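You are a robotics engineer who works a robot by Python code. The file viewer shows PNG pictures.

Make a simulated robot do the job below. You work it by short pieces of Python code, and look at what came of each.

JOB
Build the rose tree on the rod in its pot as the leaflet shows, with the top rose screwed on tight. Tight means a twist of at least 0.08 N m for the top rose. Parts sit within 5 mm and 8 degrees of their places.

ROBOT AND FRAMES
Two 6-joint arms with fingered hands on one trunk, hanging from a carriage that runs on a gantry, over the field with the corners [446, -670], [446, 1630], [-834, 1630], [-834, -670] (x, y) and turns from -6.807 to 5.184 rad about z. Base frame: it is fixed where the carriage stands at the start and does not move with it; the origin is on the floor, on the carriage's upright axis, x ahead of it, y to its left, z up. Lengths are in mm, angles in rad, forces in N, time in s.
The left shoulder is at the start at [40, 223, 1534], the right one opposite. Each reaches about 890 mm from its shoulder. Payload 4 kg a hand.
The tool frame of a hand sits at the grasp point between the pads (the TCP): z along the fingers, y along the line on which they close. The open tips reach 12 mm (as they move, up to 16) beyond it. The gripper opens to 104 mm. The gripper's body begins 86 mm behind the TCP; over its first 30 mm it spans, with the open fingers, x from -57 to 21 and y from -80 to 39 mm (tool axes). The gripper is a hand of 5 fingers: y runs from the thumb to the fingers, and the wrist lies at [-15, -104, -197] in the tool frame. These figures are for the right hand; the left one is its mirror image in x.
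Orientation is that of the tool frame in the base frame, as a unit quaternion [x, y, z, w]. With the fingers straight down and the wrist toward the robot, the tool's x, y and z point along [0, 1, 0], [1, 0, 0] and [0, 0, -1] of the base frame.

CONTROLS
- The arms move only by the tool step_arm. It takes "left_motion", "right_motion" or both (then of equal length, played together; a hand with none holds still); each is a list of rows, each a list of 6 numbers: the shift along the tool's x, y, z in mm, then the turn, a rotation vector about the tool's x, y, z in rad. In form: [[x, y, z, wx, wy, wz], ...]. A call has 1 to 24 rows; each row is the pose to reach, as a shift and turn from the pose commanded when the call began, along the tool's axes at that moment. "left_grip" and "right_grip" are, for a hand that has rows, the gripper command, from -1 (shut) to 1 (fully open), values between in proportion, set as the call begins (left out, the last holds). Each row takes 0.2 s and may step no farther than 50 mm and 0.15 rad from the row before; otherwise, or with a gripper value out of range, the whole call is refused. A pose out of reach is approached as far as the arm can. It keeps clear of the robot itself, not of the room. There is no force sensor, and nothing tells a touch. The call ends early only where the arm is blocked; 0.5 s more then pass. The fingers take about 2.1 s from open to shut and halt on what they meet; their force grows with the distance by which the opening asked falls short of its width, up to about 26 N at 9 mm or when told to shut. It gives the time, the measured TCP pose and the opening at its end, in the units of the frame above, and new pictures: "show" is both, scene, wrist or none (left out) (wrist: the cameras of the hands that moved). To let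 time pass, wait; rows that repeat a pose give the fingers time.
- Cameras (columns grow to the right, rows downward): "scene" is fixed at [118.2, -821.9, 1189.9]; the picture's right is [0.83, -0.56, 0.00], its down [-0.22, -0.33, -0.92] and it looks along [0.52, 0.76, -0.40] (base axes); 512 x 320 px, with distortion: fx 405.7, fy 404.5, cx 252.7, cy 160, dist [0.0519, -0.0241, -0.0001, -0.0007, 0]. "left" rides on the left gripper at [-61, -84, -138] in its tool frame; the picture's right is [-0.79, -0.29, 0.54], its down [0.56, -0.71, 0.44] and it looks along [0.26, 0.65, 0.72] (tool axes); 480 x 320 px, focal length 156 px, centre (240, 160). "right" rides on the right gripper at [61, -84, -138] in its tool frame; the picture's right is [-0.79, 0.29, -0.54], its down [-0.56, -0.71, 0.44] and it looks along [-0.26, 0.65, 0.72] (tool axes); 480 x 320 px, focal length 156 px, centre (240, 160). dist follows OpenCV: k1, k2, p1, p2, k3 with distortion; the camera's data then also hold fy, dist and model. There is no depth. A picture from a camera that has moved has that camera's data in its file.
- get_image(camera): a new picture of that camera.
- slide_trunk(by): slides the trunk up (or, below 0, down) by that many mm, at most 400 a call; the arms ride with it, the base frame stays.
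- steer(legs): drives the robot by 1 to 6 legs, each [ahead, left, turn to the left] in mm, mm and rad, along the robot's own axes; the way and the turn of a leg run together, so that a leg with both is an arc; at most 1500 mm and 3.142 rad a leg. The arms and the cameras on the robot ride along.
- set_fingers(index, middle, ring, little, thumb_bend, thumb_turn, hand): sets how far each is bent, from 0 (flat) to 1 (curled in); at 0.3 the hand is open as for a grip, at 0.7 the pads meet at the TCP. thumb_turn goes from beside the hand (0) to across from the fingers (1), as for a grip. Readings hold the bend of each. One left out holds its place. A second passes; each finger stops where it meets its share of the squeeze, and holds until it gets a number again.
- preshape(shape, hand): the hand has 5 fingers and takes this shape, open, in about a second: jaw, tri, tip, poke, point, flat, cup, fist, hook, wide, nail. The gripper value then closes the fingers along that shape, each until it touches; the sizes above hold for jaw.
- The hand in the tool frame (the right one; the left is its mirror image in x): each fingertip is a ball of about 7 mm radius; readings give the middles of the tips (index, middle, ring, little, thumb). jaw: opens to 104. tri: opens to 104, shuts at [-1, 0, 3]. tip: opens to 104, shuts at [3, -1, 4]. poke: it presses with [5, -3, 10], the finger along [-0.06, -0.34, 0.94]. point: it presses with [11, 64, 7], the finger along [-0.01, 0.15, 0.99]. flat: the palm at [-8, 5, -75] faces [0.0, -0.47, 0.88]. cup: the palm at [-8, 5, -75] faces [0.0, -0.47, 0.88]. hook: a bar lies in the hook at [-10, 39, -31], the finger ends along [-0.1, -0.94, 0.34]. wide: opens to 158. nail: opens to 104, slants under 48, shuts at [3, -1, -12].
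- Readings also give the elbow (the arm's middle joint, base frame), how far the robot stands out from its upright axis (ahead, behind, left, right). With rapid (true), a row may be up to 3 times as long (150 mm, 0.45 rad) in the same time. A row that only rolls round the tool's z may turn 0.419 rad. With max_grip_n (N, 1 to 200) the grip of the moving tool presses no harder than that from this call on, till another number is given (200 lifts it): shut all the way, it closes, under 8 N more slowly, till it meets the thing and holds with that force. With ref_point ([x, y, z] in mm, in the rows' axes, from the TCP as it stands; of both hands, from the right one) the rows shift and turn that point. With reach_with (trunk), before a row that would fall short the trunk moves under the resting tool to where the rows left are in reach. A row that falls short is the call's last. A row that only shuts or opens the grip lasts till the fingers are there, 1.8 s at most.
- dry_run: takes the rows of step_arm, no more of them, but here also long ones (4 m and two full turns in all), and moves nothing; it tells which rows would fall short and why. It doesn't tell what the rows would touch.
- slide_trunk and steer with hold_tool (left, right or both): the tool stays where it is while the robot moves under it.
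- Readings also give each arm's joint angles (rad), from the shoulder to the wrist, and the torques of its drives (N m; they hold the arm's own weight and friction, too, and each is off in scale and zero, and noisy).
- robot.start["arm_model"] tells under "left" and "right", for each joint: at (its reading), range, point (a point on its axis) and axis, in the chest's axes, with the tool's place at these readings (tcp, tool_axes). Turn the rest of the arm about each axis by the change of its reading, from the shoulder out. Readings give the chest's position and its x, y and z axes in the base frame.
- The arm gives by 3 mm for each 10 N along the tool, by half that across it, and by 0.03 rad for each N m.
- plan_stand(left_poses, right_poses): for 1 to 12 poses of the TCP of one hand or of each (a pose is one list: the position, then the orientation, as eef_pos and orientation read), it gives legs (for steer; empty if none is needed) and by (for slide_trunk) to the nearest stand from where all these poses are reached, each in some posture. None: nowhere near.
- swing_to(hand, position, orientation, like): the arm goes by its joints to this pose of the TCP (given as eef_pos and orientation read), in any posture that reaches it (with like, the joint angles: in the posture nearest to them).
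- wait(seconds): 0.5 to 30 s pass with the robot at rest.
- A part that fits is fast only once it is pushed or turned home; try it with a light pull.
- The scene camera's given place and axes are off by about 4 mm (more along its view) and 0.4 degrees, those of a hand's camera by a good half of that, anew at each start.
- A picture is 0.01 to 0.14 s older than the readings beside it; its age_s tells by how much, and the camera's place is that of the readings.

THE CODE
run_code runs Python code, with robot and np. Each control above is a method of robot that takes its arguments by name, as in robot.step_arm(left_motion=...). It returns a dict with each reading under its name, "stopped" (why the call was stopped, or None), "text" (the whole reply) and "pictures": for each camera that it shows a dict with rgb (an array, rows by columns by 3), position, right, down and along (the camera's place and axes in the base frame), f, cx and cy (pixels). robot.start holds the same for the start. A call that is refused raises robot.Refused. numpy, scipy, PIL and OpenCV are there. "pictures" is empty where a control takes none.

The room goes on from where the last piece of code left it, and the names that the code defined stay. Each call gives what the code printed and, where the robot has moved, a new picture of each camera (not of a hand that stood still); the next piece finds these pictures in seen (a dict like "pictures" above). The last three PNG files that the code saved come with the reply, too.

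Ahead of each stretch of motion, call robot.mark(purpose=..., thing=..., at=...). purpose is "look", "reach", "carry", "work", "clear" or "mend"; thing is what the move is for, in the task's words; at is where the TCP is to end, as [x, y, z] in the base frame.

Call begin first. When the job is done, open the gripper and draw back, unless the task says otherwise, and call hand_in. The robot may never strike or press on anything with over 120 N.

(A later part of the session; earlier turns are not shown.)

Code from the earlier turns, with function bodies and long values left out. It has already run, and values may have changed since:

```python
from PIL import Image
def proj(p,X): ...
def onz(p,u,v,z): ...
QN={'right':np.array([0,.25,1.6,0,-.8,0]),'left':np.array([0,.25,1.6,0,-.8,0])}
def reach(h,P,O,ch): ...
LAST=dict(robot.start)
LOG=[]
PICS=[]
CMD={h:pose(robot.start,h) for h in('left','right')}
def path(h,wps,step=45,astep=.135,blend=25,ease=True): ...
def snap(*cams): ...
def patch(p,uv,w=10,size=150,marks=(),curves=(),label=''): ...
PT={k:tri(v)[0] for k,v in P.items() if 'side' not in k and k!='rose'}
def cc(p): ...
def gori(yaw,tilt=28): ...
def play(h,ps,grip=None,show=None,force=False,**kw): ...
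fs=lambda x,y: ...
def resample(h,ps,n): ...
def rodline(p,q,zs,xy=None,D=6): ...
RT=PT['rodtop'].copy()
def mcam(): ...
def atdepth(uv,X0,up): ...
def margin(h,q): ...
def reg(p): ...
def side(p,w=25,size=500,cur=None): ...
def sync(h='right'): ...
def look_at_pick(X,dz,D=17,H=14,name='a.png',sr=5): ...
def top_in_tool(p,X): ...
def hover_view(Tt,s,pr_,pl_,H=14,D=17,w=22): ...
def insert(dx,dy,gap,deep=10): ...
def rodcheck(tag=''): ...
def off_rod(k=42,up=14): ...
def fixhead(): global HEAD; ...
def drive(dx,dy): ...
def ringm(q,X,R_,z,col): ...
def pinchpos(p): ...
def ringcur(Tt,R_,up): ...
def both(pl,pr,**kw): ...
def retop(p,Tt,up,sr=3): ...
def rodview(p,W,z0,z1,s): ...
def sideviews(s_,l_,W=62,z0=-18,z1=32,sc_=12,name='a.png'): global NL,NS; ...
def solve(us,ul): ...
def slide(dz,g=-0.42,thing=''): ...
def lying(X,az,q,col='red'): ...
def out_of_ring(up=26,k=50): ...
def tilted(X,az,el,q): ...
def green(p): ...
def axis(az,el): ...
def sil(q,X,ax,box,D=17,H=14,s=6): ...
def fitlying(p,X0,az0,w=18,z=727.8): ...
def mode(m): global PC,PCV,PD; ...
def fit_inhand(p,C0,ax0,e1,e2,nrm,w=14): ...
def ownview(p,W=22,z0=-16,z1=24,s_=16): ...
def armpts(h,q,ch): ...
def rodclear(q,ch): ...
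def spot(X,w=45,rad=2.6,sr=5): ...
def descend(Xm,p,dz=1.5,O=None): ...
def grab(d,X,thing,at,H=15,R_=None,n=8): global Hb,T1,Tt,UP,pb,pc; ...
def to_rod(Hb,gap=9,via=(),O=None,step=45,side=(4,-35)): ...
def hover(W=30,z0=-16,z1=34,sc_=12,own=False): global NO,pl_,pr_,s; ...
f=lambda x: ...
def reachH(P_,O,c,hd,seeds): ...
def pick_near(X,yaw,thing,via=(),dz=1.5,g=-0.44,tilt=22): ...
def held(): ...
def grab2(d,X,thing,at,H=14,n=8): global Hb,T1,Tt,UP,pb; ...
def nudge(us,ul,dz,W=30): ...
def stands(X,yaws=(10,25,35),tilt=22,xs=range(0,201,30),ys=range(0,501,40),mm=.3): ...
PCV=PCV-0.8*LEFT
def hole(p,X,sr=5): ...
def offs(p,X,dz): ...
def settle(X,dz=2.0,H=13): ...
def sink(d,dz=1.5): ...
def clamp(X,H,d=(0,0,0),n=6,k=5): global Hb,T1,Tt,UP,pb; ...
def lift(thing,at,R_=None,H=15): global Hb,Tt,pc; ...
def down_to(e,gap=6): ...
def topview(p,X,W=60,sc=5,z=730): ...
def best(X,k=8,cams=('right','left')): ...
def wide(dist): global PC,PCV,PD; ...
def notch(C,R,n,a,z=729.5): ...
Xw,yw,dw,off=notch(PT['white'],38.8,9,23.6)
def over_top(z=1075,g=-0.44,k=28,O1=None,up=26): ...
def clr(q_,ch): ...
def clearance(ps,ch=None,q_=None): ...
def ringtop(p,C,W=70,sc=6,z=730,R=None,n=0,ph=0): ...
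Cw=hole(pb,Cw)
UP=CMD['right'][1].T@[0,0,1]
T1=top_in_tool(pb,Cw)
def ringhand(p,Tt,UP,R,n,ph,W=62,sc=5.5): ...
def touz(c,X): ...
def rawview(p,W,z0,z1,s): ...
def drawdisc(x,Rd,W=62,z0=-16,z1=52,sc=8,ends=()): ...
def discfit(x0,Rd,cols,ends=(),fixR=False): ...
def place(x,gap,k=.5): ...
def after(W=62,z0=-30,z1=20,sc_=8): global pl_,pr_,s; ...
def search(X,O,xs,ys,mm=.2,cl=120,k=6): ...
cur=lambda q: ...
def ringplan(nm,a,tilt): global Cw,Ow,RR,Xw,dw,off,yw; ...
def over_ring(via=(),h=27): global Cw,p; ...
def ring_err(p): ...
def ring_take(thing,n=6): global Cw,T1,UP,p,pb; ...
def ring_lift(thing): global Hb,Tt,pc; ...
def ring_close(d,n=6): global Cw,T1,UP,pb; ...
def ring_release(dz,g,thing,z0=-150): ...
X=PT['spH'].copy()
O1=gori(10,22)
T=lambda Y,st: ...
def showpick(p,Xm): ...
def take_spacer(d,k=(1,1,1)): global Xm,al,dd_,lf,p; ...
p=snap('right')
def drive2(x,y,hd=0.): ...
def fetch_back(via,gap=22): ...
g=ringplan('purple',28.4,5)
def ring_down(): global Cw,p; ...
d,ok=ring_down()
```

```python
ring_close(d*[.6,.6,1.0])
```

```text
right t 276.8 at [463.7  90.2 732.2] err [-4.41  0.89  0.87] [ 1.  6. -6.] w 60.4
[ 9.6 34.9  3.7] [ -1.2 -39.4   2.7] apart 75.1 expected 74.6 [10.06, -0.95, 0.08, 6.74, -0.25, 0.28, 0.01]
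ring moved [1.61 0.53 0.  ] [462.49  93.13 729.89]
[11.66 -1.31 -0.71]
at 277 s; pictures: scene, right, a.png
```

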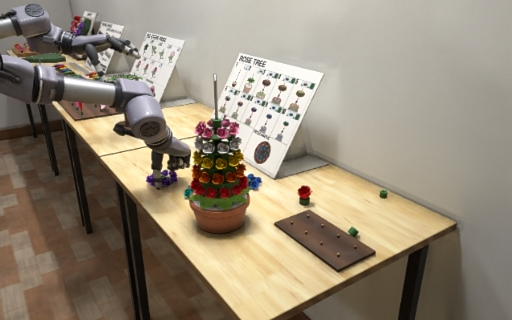

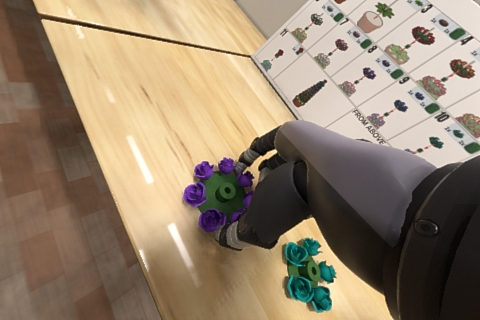

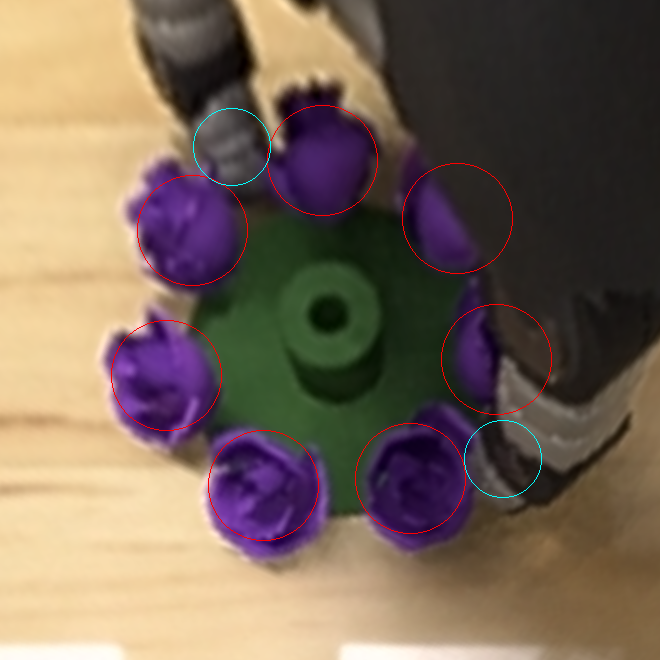

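```python
robot.mark(purpose='carry',thing='purple ring',at=(RT+[0,0,20]).tolist())
Tt=T1;Hb=Tt-15*UP;OT=gori(50,4);RB=np.array([3.,2.,0]);p0,O=CMD['right']
print([round(float(reach('right',RT+[0,0,z]-OT@Hb,OT,np.array([0,6,1409.]))[0]),2) for z in(24,6,-60)])
e=fetch_back([(p0+[0,0,5],O,5),(p0+[0,0,26],O,14)])
pc=snap('right');Tt=retop(pc,T1,UP);Hb=Tt-15*UP;print(Tt-T1)
hover(62,-16,52,8)
```

```text
[0.13, 0.18, 0.24]
right t 279.5 at [ 497.6   89.7 1074.8] err [ 1.81 -0.56  0.81] [-3.  7. -3.] w 59.2
tips apart 72.6
steer 281.5 [0.7, 1.3, 1408.6] 0.0021 [497.2, -164.0, 1074.7]
tips apart 72.4
hole - tip [ 4.93 -4.4  22.74]
[-0.36  0.63 -0.03]
own [ 5.59 -4.96 22.71]
reading [ 5.68 -3.49 22.78]
centre px 496 px/mm 8 tip row 416
at 282 s; pictures: scene, right, left, a.png
```

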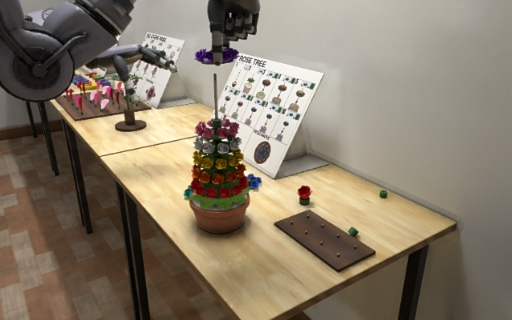

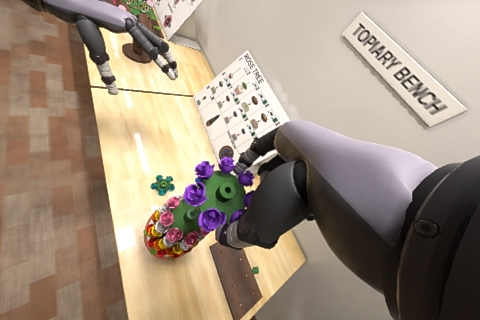

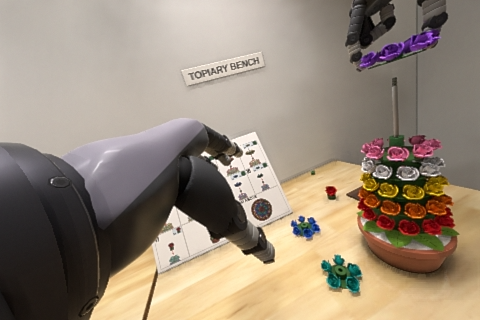

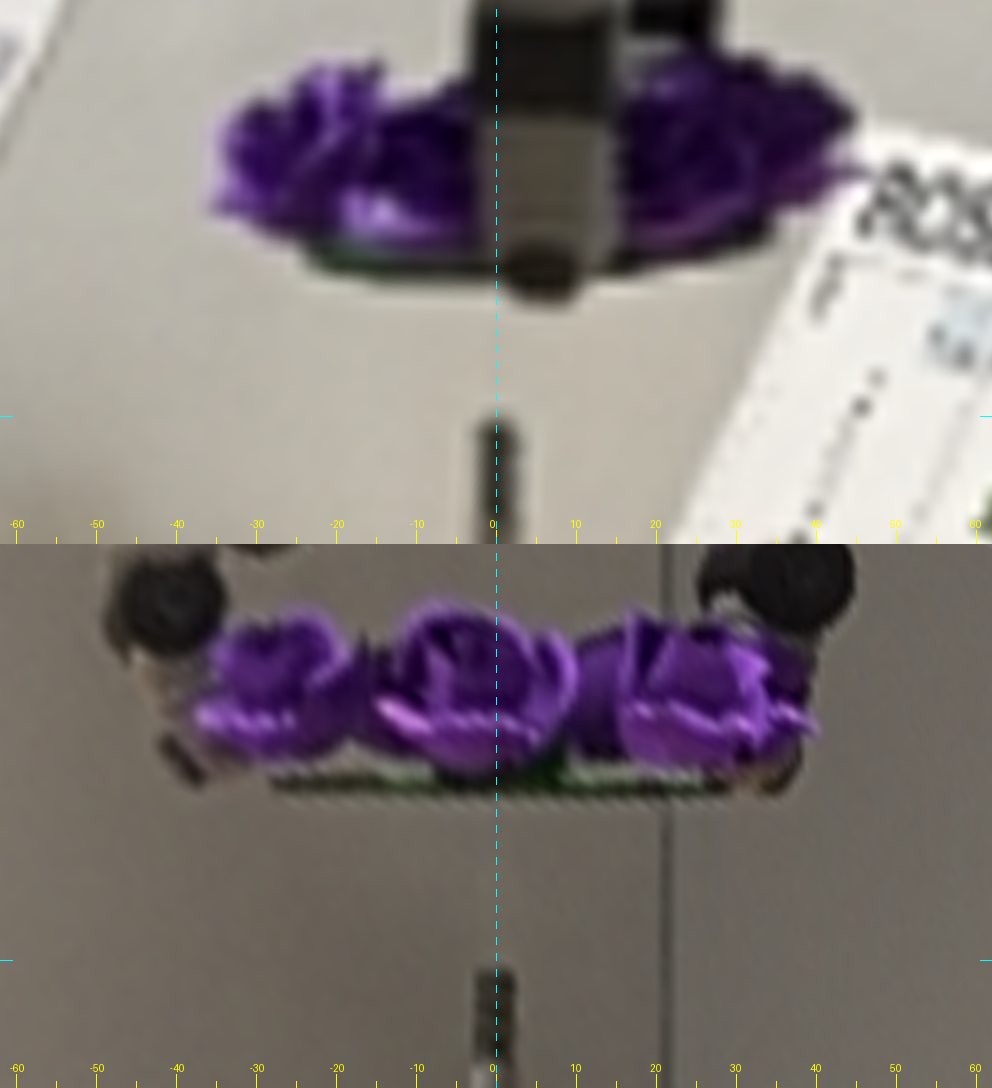

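```python
x=discfit(np.array([2.5,-5.5,21.5,-.03,.02]),29.3,[list(range(-21,0,2))+list(range(13,33,2)),list(range(-26,27,2))],[(1,-1,-28.2),(0,1,35.0),(0,-1,-24.3)])
im=Image.open('a.png');im.save('b.png')
assert np.abs(x[3:5]).max()<.1 and abs(x[2]-21.5)<3 and np.linalg.norm(x[:2]-[2.5,-5.5])<3
place(x,6,k=.85);hover(50,-16,40,10);print(LAST['right_joint torques'])
```

```text
centre [ 3.   -5.88 21.63] tilt deg [-2.22  2.75] R 29.32 sd [0.33 0.44 0.09 0.   0.   0.27] rms 3.83
right t 282.9 at [ 492.7 -159.7 1056.8] err [-1.94 -1.04 -1.68] [ 1.  1. -4.] w 59.2
own [1.31 1.28 5.52]
reading [0.86 1.37 5.42]
centre px 500 px/mm 10 tip row 400
[12.66, -1.13, 0.04, 6.22, -0.08, 0.46, 0.01]
at 283 s; pictures: scene, right, b.png, a.png
```

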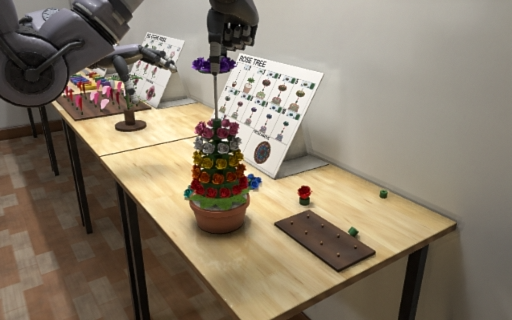

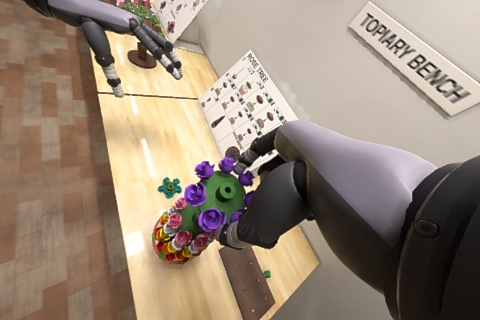

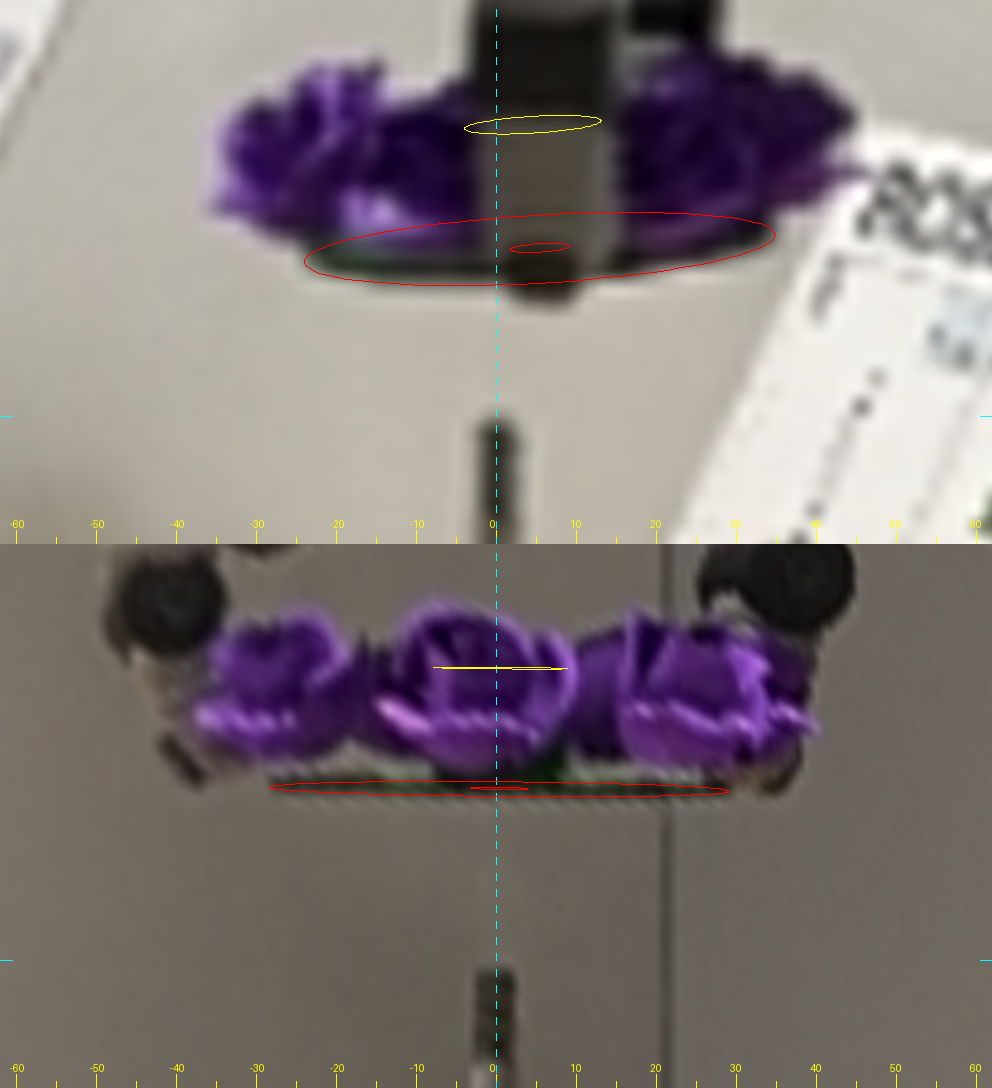

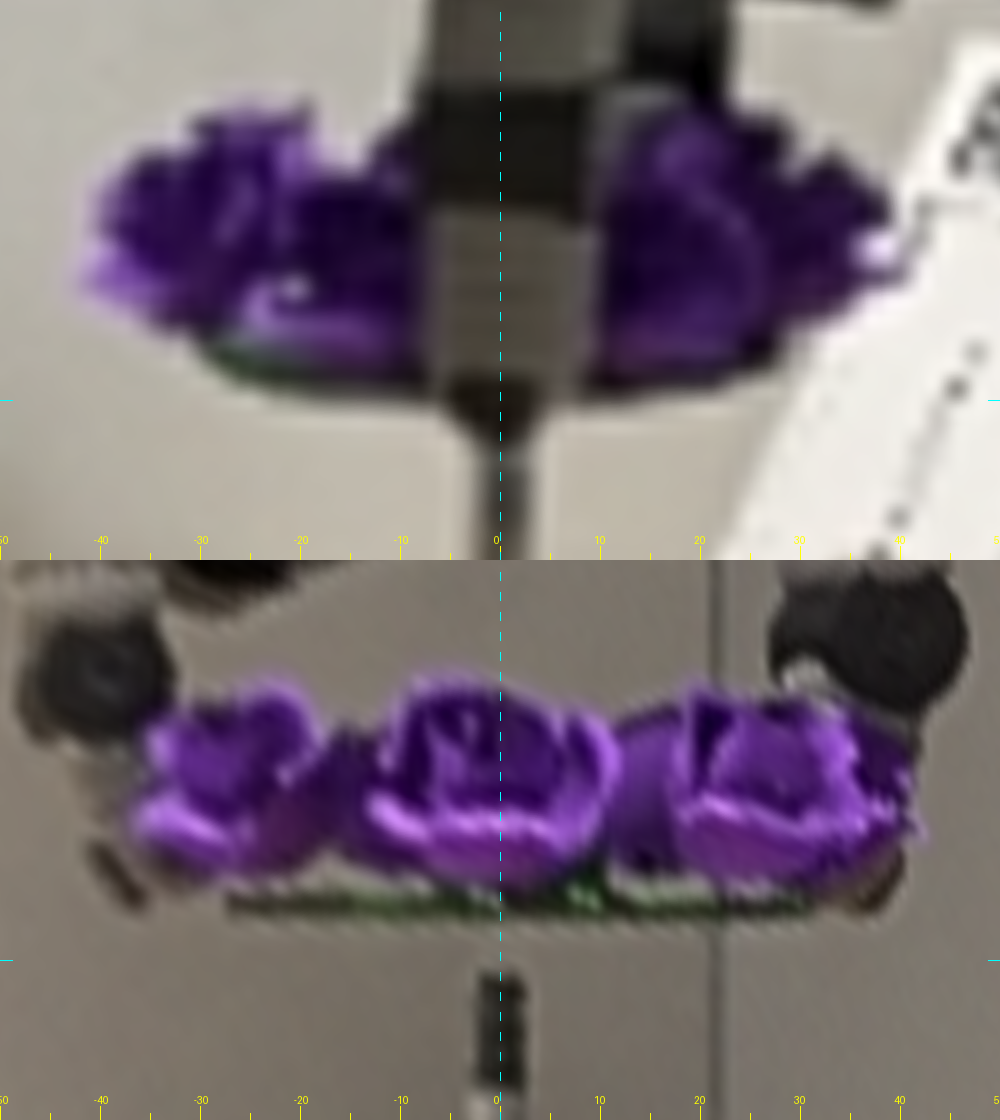

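```python
e=solve(-1.1,2.0);print(e);p0,O=CMD['right'];play('right',[(p0+[-e[0],-e[1],-.5],O)]);hover(50,-16,40,10)
```

```text
[-1.77 -0.94]
right t 283.5 at [ 495.4 -158.1 1056.3] err [-1.01 -0.38 -1.68] [ 1.  1. -4.] w 59.2
own [3.57 3.05 5.12]
reading [3.56 2.97 4.92]
centre px 500 px/mm 10 tip row 400
at 283 s; pictures: scene, a.png
```

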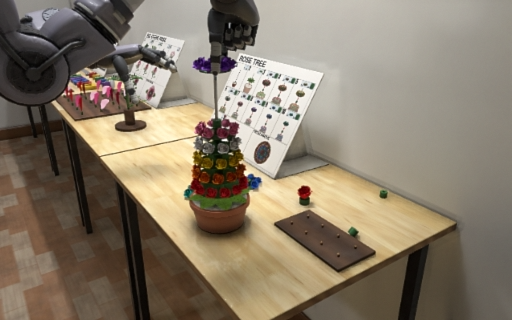

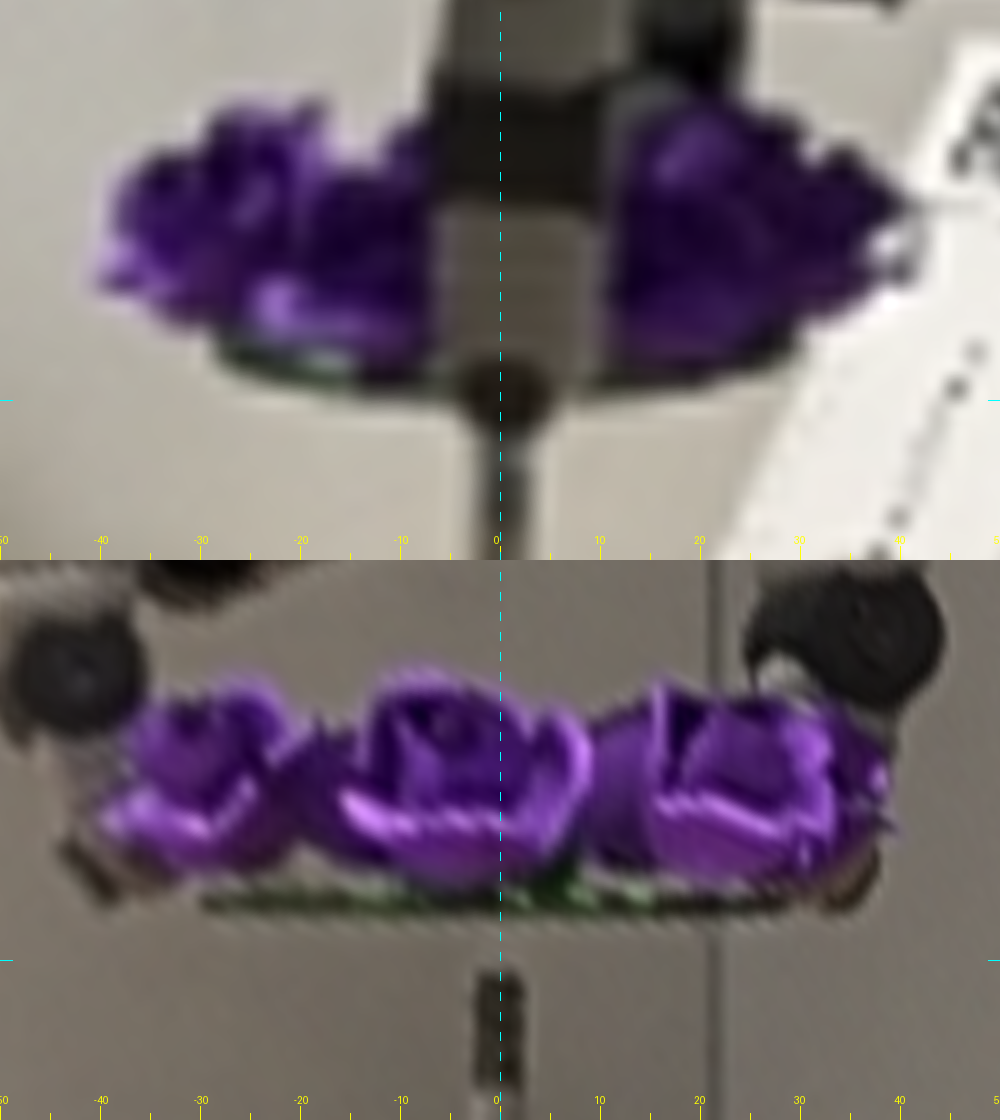

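```python
e=solve(.4,-.3);insert(-e[0],-e[1],5.7,deep=14);after(50,-30,20,10)
```

```text
right t 284.8 at [ 494.8 -157.8 1036.3] err [-1.2  -0.17 -1.98] [ 1.  1. -4.] w 59.2
[11.72, -0.17, 0.08, 6.45, -0.04, 0.54, 0.01]
centre px 500 px/mm 10 tip row 200
at 285 s; pictures: scene, right, a.png, b.png
```

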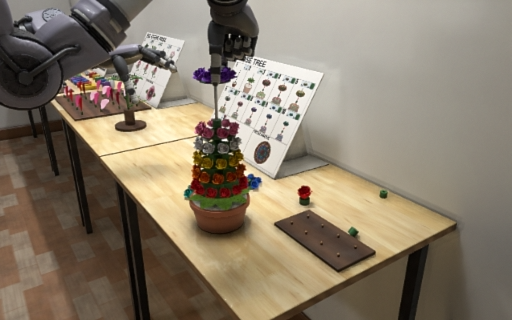

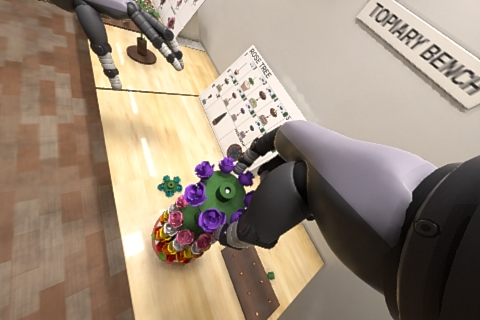

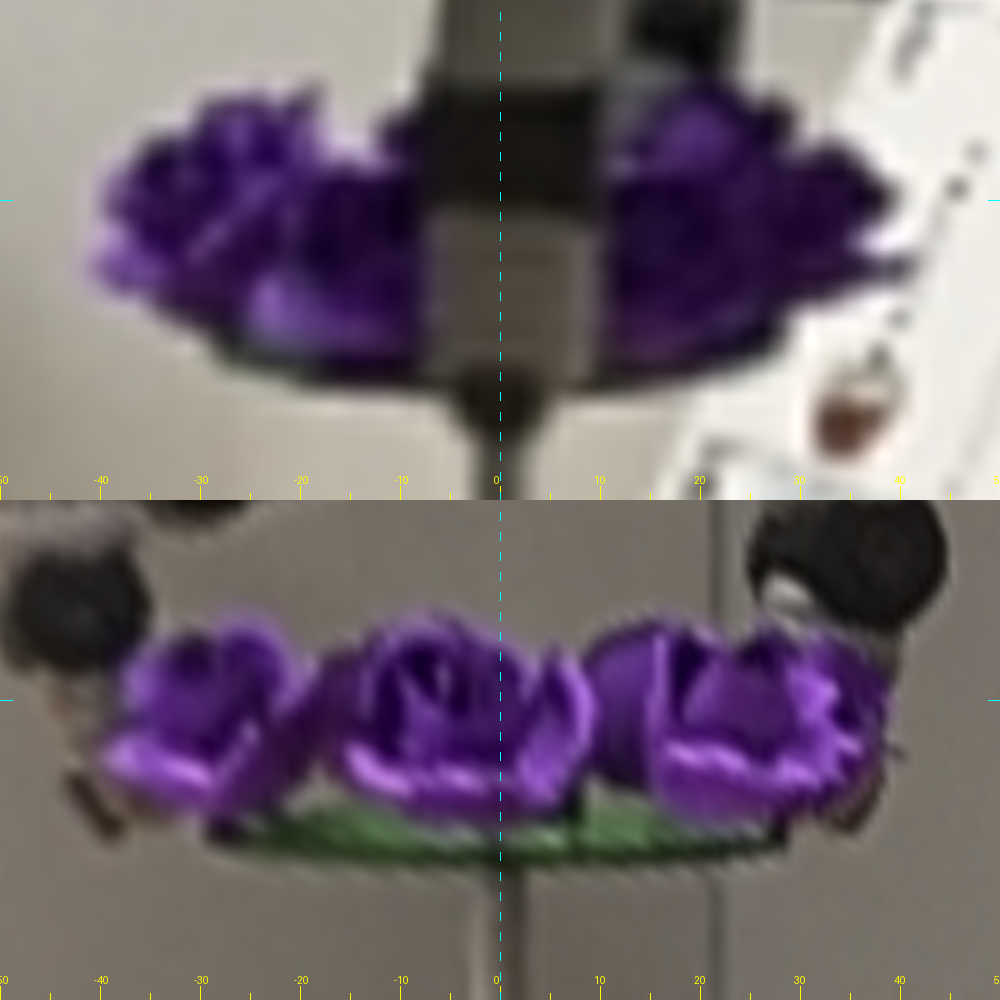

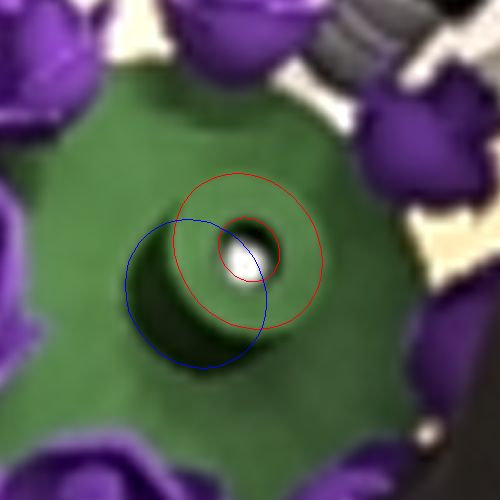

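```python
ring_release(60,0.5,'purple ring',z0=-130)
```

```text
right t 286.0 at [ 494.2 -157.   975.8] err [-1.8   0.63 -2.48] [-1.  6. -4.] w 58.9
[11.25, -0.05, 0.1, 7.28, -0.02, 0.47, 0.0]
tips apart 72.9
right t 287.5 at [ 494.2 -157.3  976. ] err [-1.8   0.33 -2.28] [-1.  1. -4.] w 79.9
[11.76, -0.54, 0.28, 6.89, -0.11, 0.42, 0.03]
at 288 s; pictures: scene, right, a.png
```

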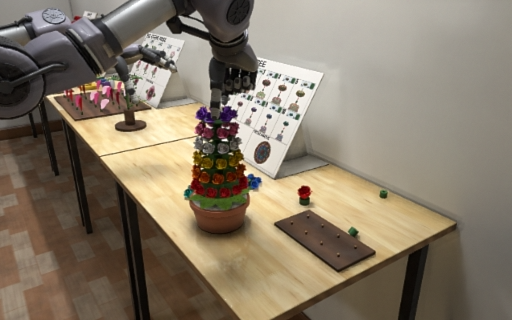

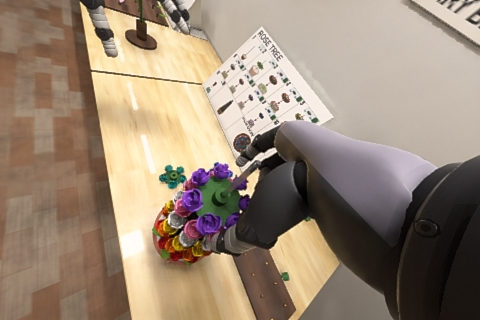

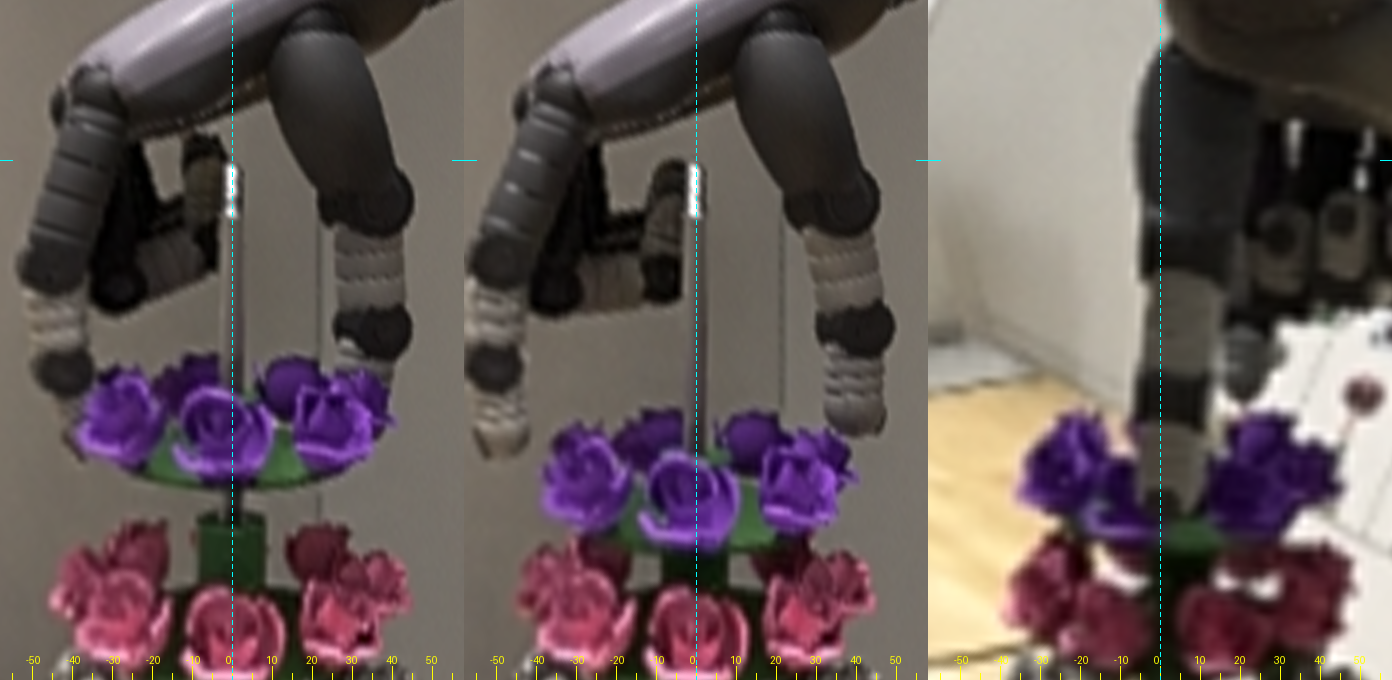

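```python
mode('tip')
pp=[p for p in PICS if p['cam']=='right' and p['rd'] and abs(p['rd']['time']-254.6)<.2][0];q=cc(pp)
Gx=hole(pp,PT['spG']);print('G',Gx)
print('table edge',[onz(q,*uv,719.3).round() for uv in((60,83),(150,113),(230,139))],'skirting foot',[onz(q,*uv,0).round() for uv in((275,250),(320,265))])
for y in(-25,-35,-45):
    print(y,search(Gx-[0,0,2],gori(y,22),range(260,361,10),range(-100,101,10),mm=.15,cl=105,k=12))
patch(pp,(290,250),70,700).save('a.png')
```

```text
G [ 866.91 -275.24  733.35]
table edge [array([ 900., -104.,  719.]), array([ 902., -244.,  719.]), array([ 905., -373.,  719.])] skirting foot [array([ 889., -745.,    0.]), array([  889., -1003.,     0.])]
-25 [(280, 280, -10, 0.17, 115), (280, 280, 0, 0.17, 114), (280, 280, 10, 0.16, 112), (281, 280, -20, 0.18, 116), (282, 280, -30, 0.18, 118), (283, 280, -40, 0.18, 120), (284, 280, -50, 0.18, 122), (286, 280, -60, 0.17, 125), (289, 280, -70, 0.16, 128), (290, 290, -10, 0.23, 106), (291, 280, -80, 0.15, 131), (291, 290, -20, 0.23, 109)]
-35 [(293, 290, -40, 0.26, 107), (294, 290, -50, 0.23, 109), (296, 290, -60, 0.21, 112), (298, 290, -70, 0.18, 115), (301, 290, -80, 0.15, 119), (304, 300, -50, 0.22, 106), (306, 300, -60, 0.19, 109), (308, 300, -70, 0.17, 112), (316, 310, -60, 0.18, 106), (318, 310, -70, 0.15, 109)]
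-45 [(296, 290, -60, 0.17, 107)]
at 288 s; pictures: a.png
```

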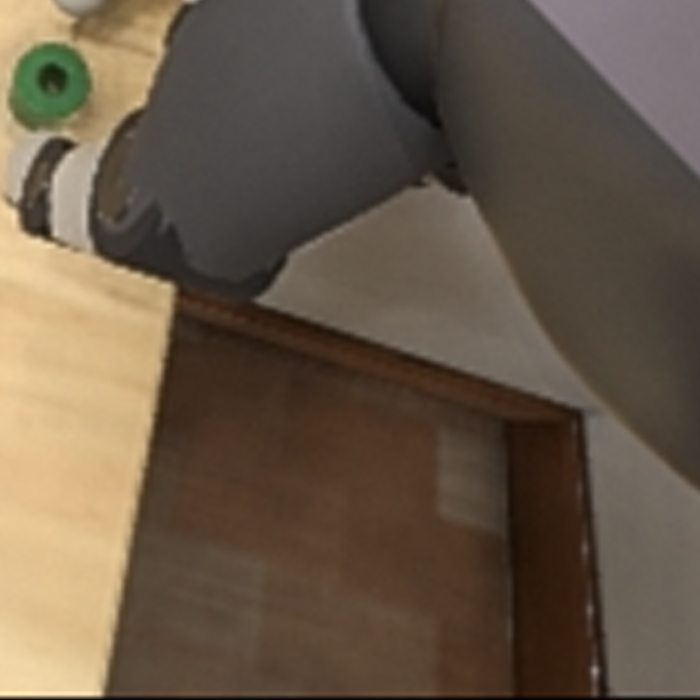

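```python
print([k for k in LAST.keys()])
k=[k for k in LAST.keys() if 'stand' in k or 'out' in k][0];print(k)
for r in LOG[-60::6]: print(r['time'],r[k],np.array(r['right_elbow'])-r['chest position'],np.array(r['left_elbow'])-r['chest position'])
O1=gori(-35,24);X=Gx.copy();T=lambda Y,st:(np.array(Y)-O1@PCV,O1,st)
for ch in([288,-60,1409.],[295,-70,1409.]):
    print(ch);clearance([T(X+d,0)[:2] for d in([-60,-70,200],[-45,-70,90],[-30,-55,45],[-5,-10,22],[0,0,10],[0,0,-2])],np.array(ch),QN['right'])
```

```text
['stopped', 'text', 'time', 'left_eef_pos', 'left_orientation', 'left_gripper_width', 'left_shape', 'left_bend', 'left_fingertips', 'left_joint angles', 'left_joint torques', 'left_elbow', 'right_eef_pos', 'right_orientation', 'right_gripper_width', 'right_shape', 'right_bend', 'right_fingertips', 'right_joint angles', 'right_joint torques', 'right_elbow', "right joints allow a turn about the tool's z of", 'trunk travel left (down, up)', 'robot x, y, heading', 'stands out', 'chest position', 'chest axes', 'pictures']
right joints allow a turn about the tool's z of
190.5 [0.349, -1.571] [ 118.1 -207.9 -336.5] [ -20.   178.8 -338.4]
200.7 [0.349, 0.0] [ 227.2 -182.1 -285.7] [ -15.8  180.7 -336.1]
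210.1 [0.0, -1.047] [ 142.5 -178.5 -325.1] [ -22.1  178.2 -337.2]
222.1 [0.175, -1.222] [ 172.1 -205.5 -318.5] [ -21.8  178.2 -337.2]
Traceback (most recent call last):
  File "code175", line 3, in <module>
    for r in LOG[-60::6]: print(r['time'],r[k],np.array(r['right_elbow'])-r['chest position'],np.array(r['left_elbow'])-r['chest position'])
                                          ~^^^
KeyError: "right joints allow a turn about the tool's z of"
at 288 s; pictures: none, as the robot has not moved
```

```python
for r in LOG[-64::5]: print(r['time'],r['stands out'],np.array(r['right_elbow'])-r['chest position'],np.array(r['left_elbow'])-r['chest position'])
O1=gori(-35,24);X=Gx.copy();T=lambda Y,st:(np.array(Y)-O1@PCV,O1,st)
for ch in([288,-60,1409.],[295,-70,1409.]):
    print(ch);clearance([T(X+d,0)[:2] for d in([-60,-70,200],[-45,-70,90],[-30,-55,45],[-5,-10,22],[0,0,10],[0,0,-2])],np.array(ch),QN['right'])
print(LAST['text'][-900:])
```

```text
182.5 [533.0, 94.0, 294.0, 489.0] [ 102.  -331.9 -321. ] [ -19.5  178.8 -338.3]
192.1 [547.0, 94.0, 294.0, 312.0] [ 115.6 -212.2 -337.1] [ -19.5  178.8 -338.3]
200.7 [595.0, 94.0, 294.0, 285.0] [ 227.2 -182.1 -285.7] [ -15.8  180.7 -336.1]
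208.6 [557.0, 94.0, 294.0, 310.0] [ 157.6 -201.5 -321.6] [ -22.1  178.2 -337.2]
216.7 [533.0, 94.0, 294.0, 559.0] [ 140.2 -367.4 -295.7] [ -22.   178.2 -337.2]
225.2 [552.0, 94.0, 293.0, 311.0] [ 124.6 -206.2 -335.4] [ -22.2  178.2 -337.2]
233.9 [581.0, 94.0, 294.0, 291.0] [ 188.1 -200.9 -307.8] [ -21.5  182.7 -335.8]
242.6 [556.0, 94.0, 294.0, 303.0] [ 176.2 -191.7 -315. ] [ -17.5  177.6 -339.4]
249.5 [586.0, 94.0, 294.0, 332.0] [ 188.  -234.4 -306.3] [ -18.   180.7 -339. ]
258.3 [587.0, 94.0, 294.0, 437.0] [ 203.9 -290.  -289.4] [ -13.   181.8 -335.9]
267.3 [556.0, 94.0, 294.0, 317.0] [ 132.9 -210.2 -333.8] [ -21.6  180.  -336.2]
275.3 [533.0, 94.0, 294.0, 303.0] [ 115.6 -204.5 -336.8] [ -21.9  182.8 -338.7]
283.5 [561.0, 94.0, 294.0, 311.0] [ 175.8 -198.8 -317.6] [ -21.1  180.6 -335.3]
[288, -60, 1409.0]
[ 805. -348.  935.] 0.38 [171, 131] [375.0, -283.0, 1067.0]
[ 820. -348.  825.] 0.38 [163, 130] [391.0, -283.0, 1069.0]
[ 835. -333.  780.] 0.33 [142, 121] [420.0, -274.0, 1076.0]
[ 860. -288.  757.] 0.2 [115, 103] [461.0, -252.0, 1091.0]
[ 865. -278.  745.] 0.19 [115, 105] [477.0, -250.0, 1099.0]
[ 865. -278.  733.] 0.22 [122, 113] [490.0, -255.0, 1105.0]
[295, -70, 1409.0]
[ 805. -348.  935.] 0.31 [170, 130] [375.0, -281.0, 1066.0]
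[ 820. -348.  825.] 0.34 [165, 131] [390.0, -286.0, 1068.0]
[ 835. -333.  780.] 0.29 [145, 123] [419.0, -278.0, 1074.0]
[ 860. -288.  757.] 0.17 [117, 105] [459.0, -256.0, 1088.0]
[ 865. -278.  745.] 0.16 [116, 107] [475.0, -254.0, 1095.0]
[ 865. -278.  733.] 0.18 [122, 113] [486.0, -258.0, 1100.0]
2.046, 0.756, -0.717, -0.522]
left_joint torques: [2.11, -2.36, -1.94, 5.02, 0.04, 0.93, 0.14]
left_elbow: [-20.3, 181.5, 1073.3]
right_eef_pos: [494.2, -157.3, 976.0]
right_orientation: [0.396, 0.916, 0.027, -0.055]
right_gripper_width: 79.9
right_shape: tip
right_bend: [0.4, 0.94, 0.95, 0.97, 0.39, 0.99]
right_fingertips: [[10.2, 45.9, 4.2], [-9.6, -3.6, -48.2], [-26.0, -6.9, -56.5], [-42.2, -9.7, -61.8], [0.1, -48.2, 3.3]]
right_joint angles: [0.215, -0.059, 0.0, 1.843, 0.45, -1.616, -0.59]
right_joint torques: [11.76, -0.54, 0.28, 6.89, -0.11, 0.42, 0.03]
right_elbow: [147.4, -200.9, 1079.4]
right joints allow a turn about the tool's z of: [0.349, -0.873]
trunk travel left (down, up): [-582.0, 218.0]
robot x, y, heading: [-1.5, 1.4, -0.002]
stands out: [560.0, 94.0, 294.0, 307.0]
chest position: [0.7, 0.9, 1408.6]
chest axes: [[1.0, 0.0021, 0.0], [-0.0021, 1.0, 0.0], [0.0, 0.0, 1.0]]
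at 288 s; pictures: none, as the robot has not moved
```

```python
robot.mark(purpose='reach',thing='spacer',at=X.tolist())
over_top(1072,g=-0.48,O1=gori(28,22),up=30,k=40)
drive2(290,-62)
ps=path('right',[T(X+[-55,-70,170],45),T(X+[-45,-65,70],45),T(X+[-28,-45,36],35),T(X+[-7,-4,18],25)]);clearance(ps[::3]+ps[-1:])
r=play('right',ps,grip=-0.48,max_grip_n=20);print(r['chest position'],r['stands out'])
p,l_=snap('right','left');Xm,d,al,lf=offs(p,X,2.0);print(Xm)
showpick(p,Xm);ql=cc(l_);patch(l_,proj(ql,X+[0,0,50])[0],45,720).save('b.png')
```

```text
right t 289.4 at [ 528.8 -177.8 1072.9] err [0.92 1.03 0.9 ] [ 1.  9. -4.] w 25.3
steer 291.7 [288.9, -63.5, 1408.7] 0.0052 [819.8, -239.2, 1074.2]
[ 819. -252. 1054.] 0.34 [150, 183] [466.0, -292.0, 1091.0]
[ 815. -291.  994.] 0.42 [161, 153] [413.0, -293.0, 1073.0]
[ 812. -330.  934.] 0.38 [170, 135] [382.0, -286.0, 1067.0]
[ 817. -344.  836.] 0.36 [164, 128] [385.0, -282.0, 1068.0]
[ 848. -302.  762.] 0.23 [123, 106] [442.0, -260.0, 1083.0]
[ 858. -282.  753.] 0.18 [113, 100] [460.0, -251.0, 1091.0]
right t 295.4 at [ 854.8 -284.3  753.1] err [-3.32 -2.56 -0.31] [1. 9. 0.] w 26.2
[289.2, -63.6, 1408.7] [601.0, 94.0, 294.0, 307.0]
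  shift [  7.67   5.06 -19.96] along 3.4 left 8.5
[ 865.89 -277.32  733.35]
at 295 s; pictures: scene, right, left, a.png, b.png
```

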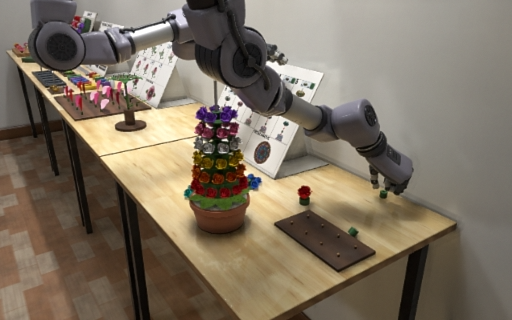

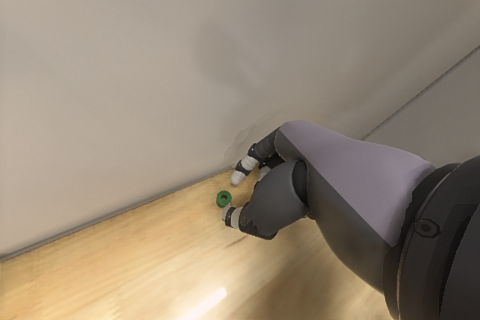

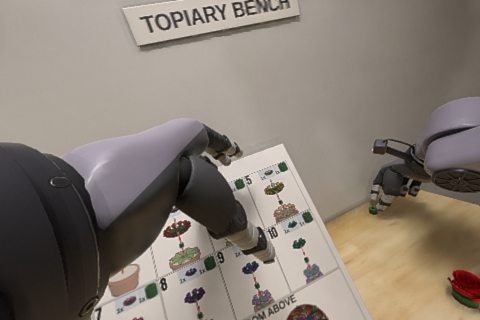

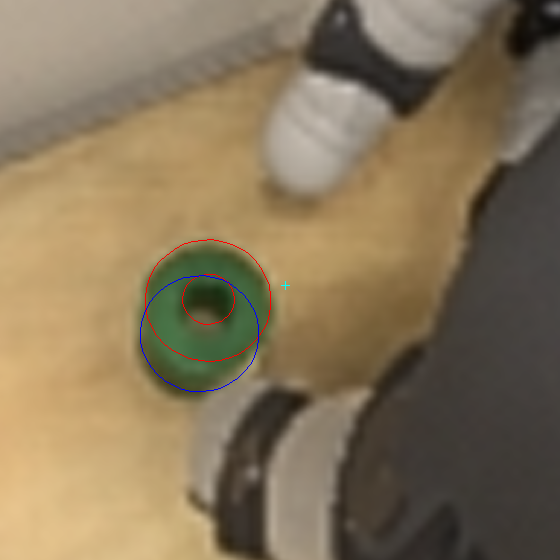

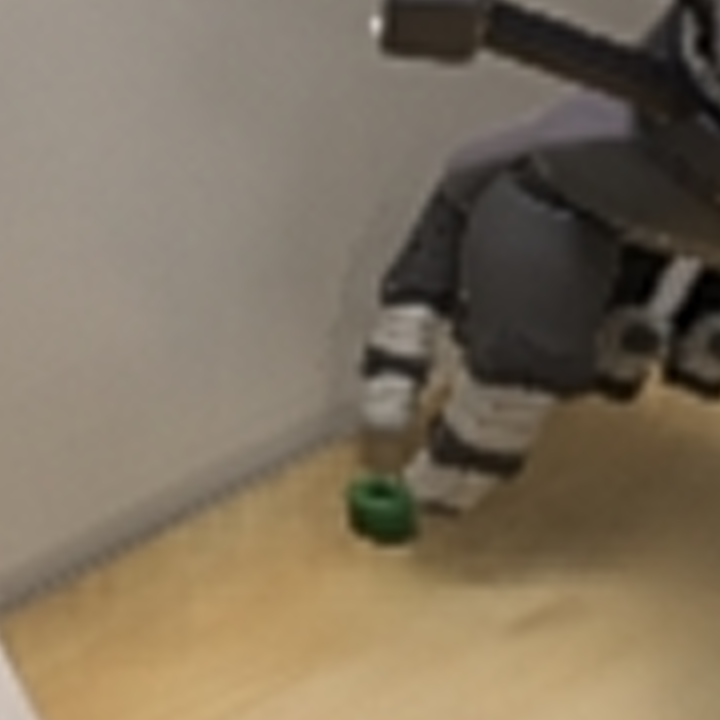

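```python
p0,O=CMD['right'];d=np.array([6.3,5.7,-20.]);r=play('right',[(p0+[d[0]*.8,d[1]*.8,-6],O),(p0+[d[0],d[1],-13],O),(p0+d,O)]);print(r['stands out'],r['right_joint torques'])
p=snap('right');Xm,dd_,al,lf=offs(p,Xm,2.0);showpick(p,Xm)
```

```text
right t 296.5 at [ 861.8 -276.9  731.8] err [-2.62 -0.86 -1.61] [1. 8. 0.] w 26.2
[608.0, 94.0, 294.0, 300.0] [12.75, -0.58, -0.07, 5.9, -0.65, 0.32, -0.06]
  shift [ 1.39 -1.52 -0.17] along 2.0 left -0.4
at 296 s; pictures: scene, right, a.png
```

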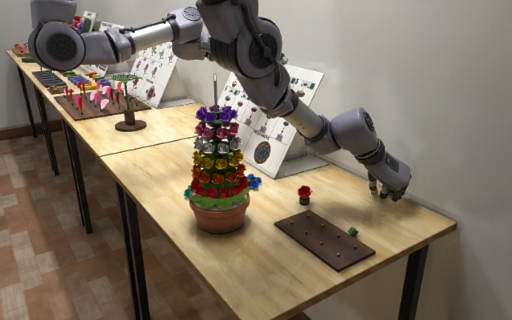

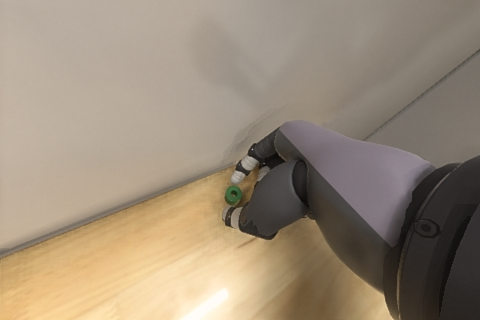

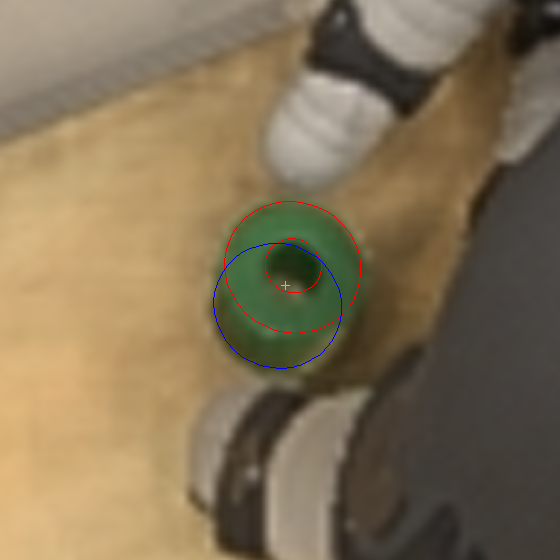

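```python
clamp(Xm,14);held()
```

```text
right t 298.5 at [ 861.4 -277.1  731.6] err [-3.02 -1.06 -1.81] [1. 8. 0.] w 10.6
[ 6.1 12.3  3.5] [ -1.1 -12.7   3.2]
  shift [ 1.49 -1.53  0.08] along 2.1 left -0.4
top in tool [2.9  1.45 1.02]
tips apart 26.0
at 299 s; pictures: scene, right, a.png
```

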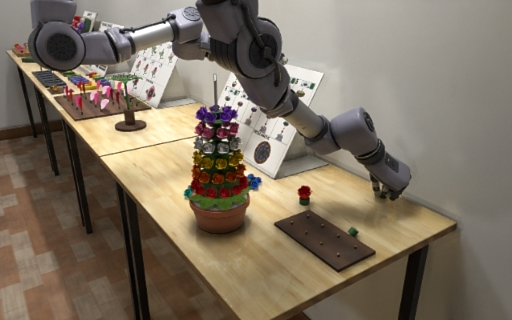

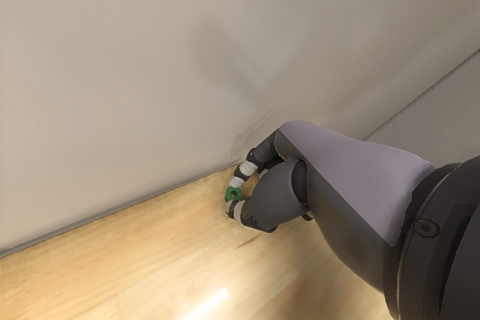

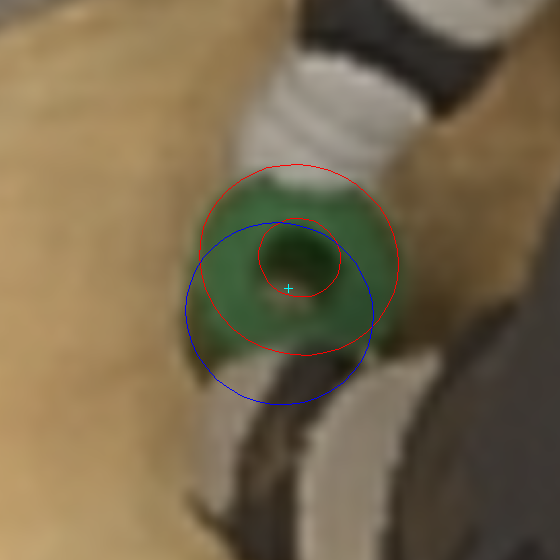

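```python
robot.mark(purpose='carry',thing='spacer',at=(RT+[0,0,20]).tolist())
OT=gori(35,24);RB=np.array([3.,2.5,0]);p0,O=CMD['right']
via=[(p0+[-1,-1,6],O,6),(p0+[-10,-14,22],O,20),(p0+[-30,-48,42],O,35),(p0+[-50,-66,90],O,45),(p0+[-65,-62,170],gori(-15,24),45)]
e=fetch_back(via)
pc=snap('right');Tt=retop(pc,T1,UP);Hb=Tt-14*UP;print(Tt-T1)
hover(30,-16,44,12)
```

```text
right t 301.9 at [ 772.2 -222.  1073.8] err [-4.05 -1.05 -0.67] [-1.  7. -2.] w 9.4
tips apart 25.7
steer 304.2 [-1.5, 6.3, 1408.8] 0.0022 [479.8, -153.4, 1073.0]
tips apart 25.7
hole - tip [-3.03  1.68 20.68]
[0.13 0.36 0.02]
own [-2.24  0.61 20.83]
reading [-3.25  3.26 20.53]
centre px 360 px/mm 12 tip row 528
at 304 s; pictures: scene, right, left, a.png
```

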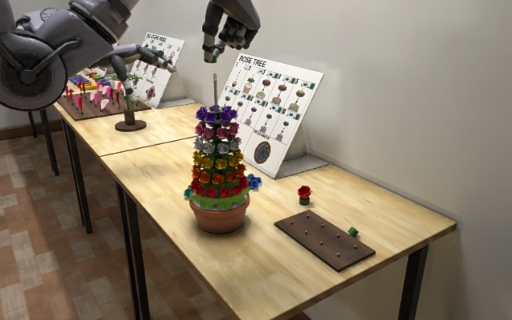

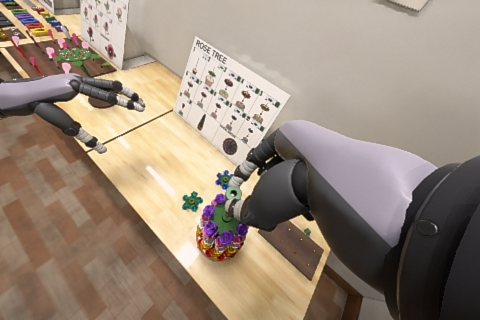

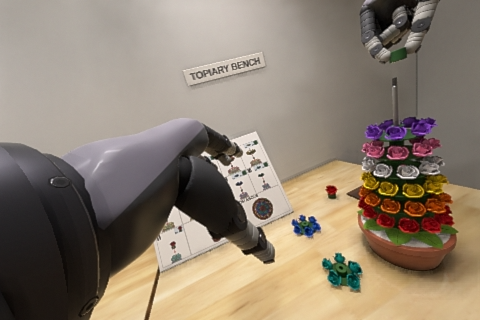

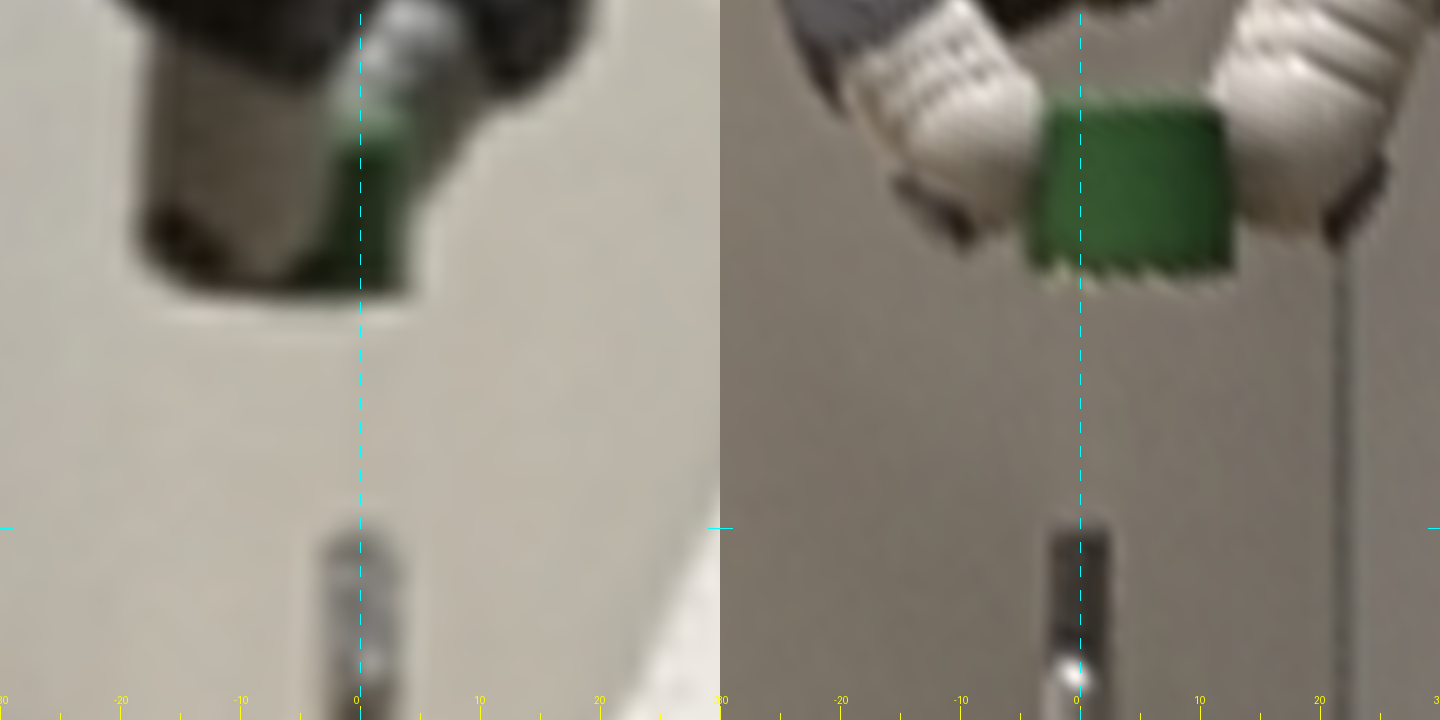

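```python
nudge(-5.3,5.0,16)
```

```text
[-5.95  0.18]
right t 305.1 at [ 485.1 -154.2 1058.5] err [-0.65 -0.62  1.5 ] [ 2.  8. -2.] w 9.4
own [1.98 1.01 6.23]
reading [2.05 2.46 6.03]
centre px 360 px/mm 12 tip row 408
at 305 s; pictures: scene, right, a.png
```

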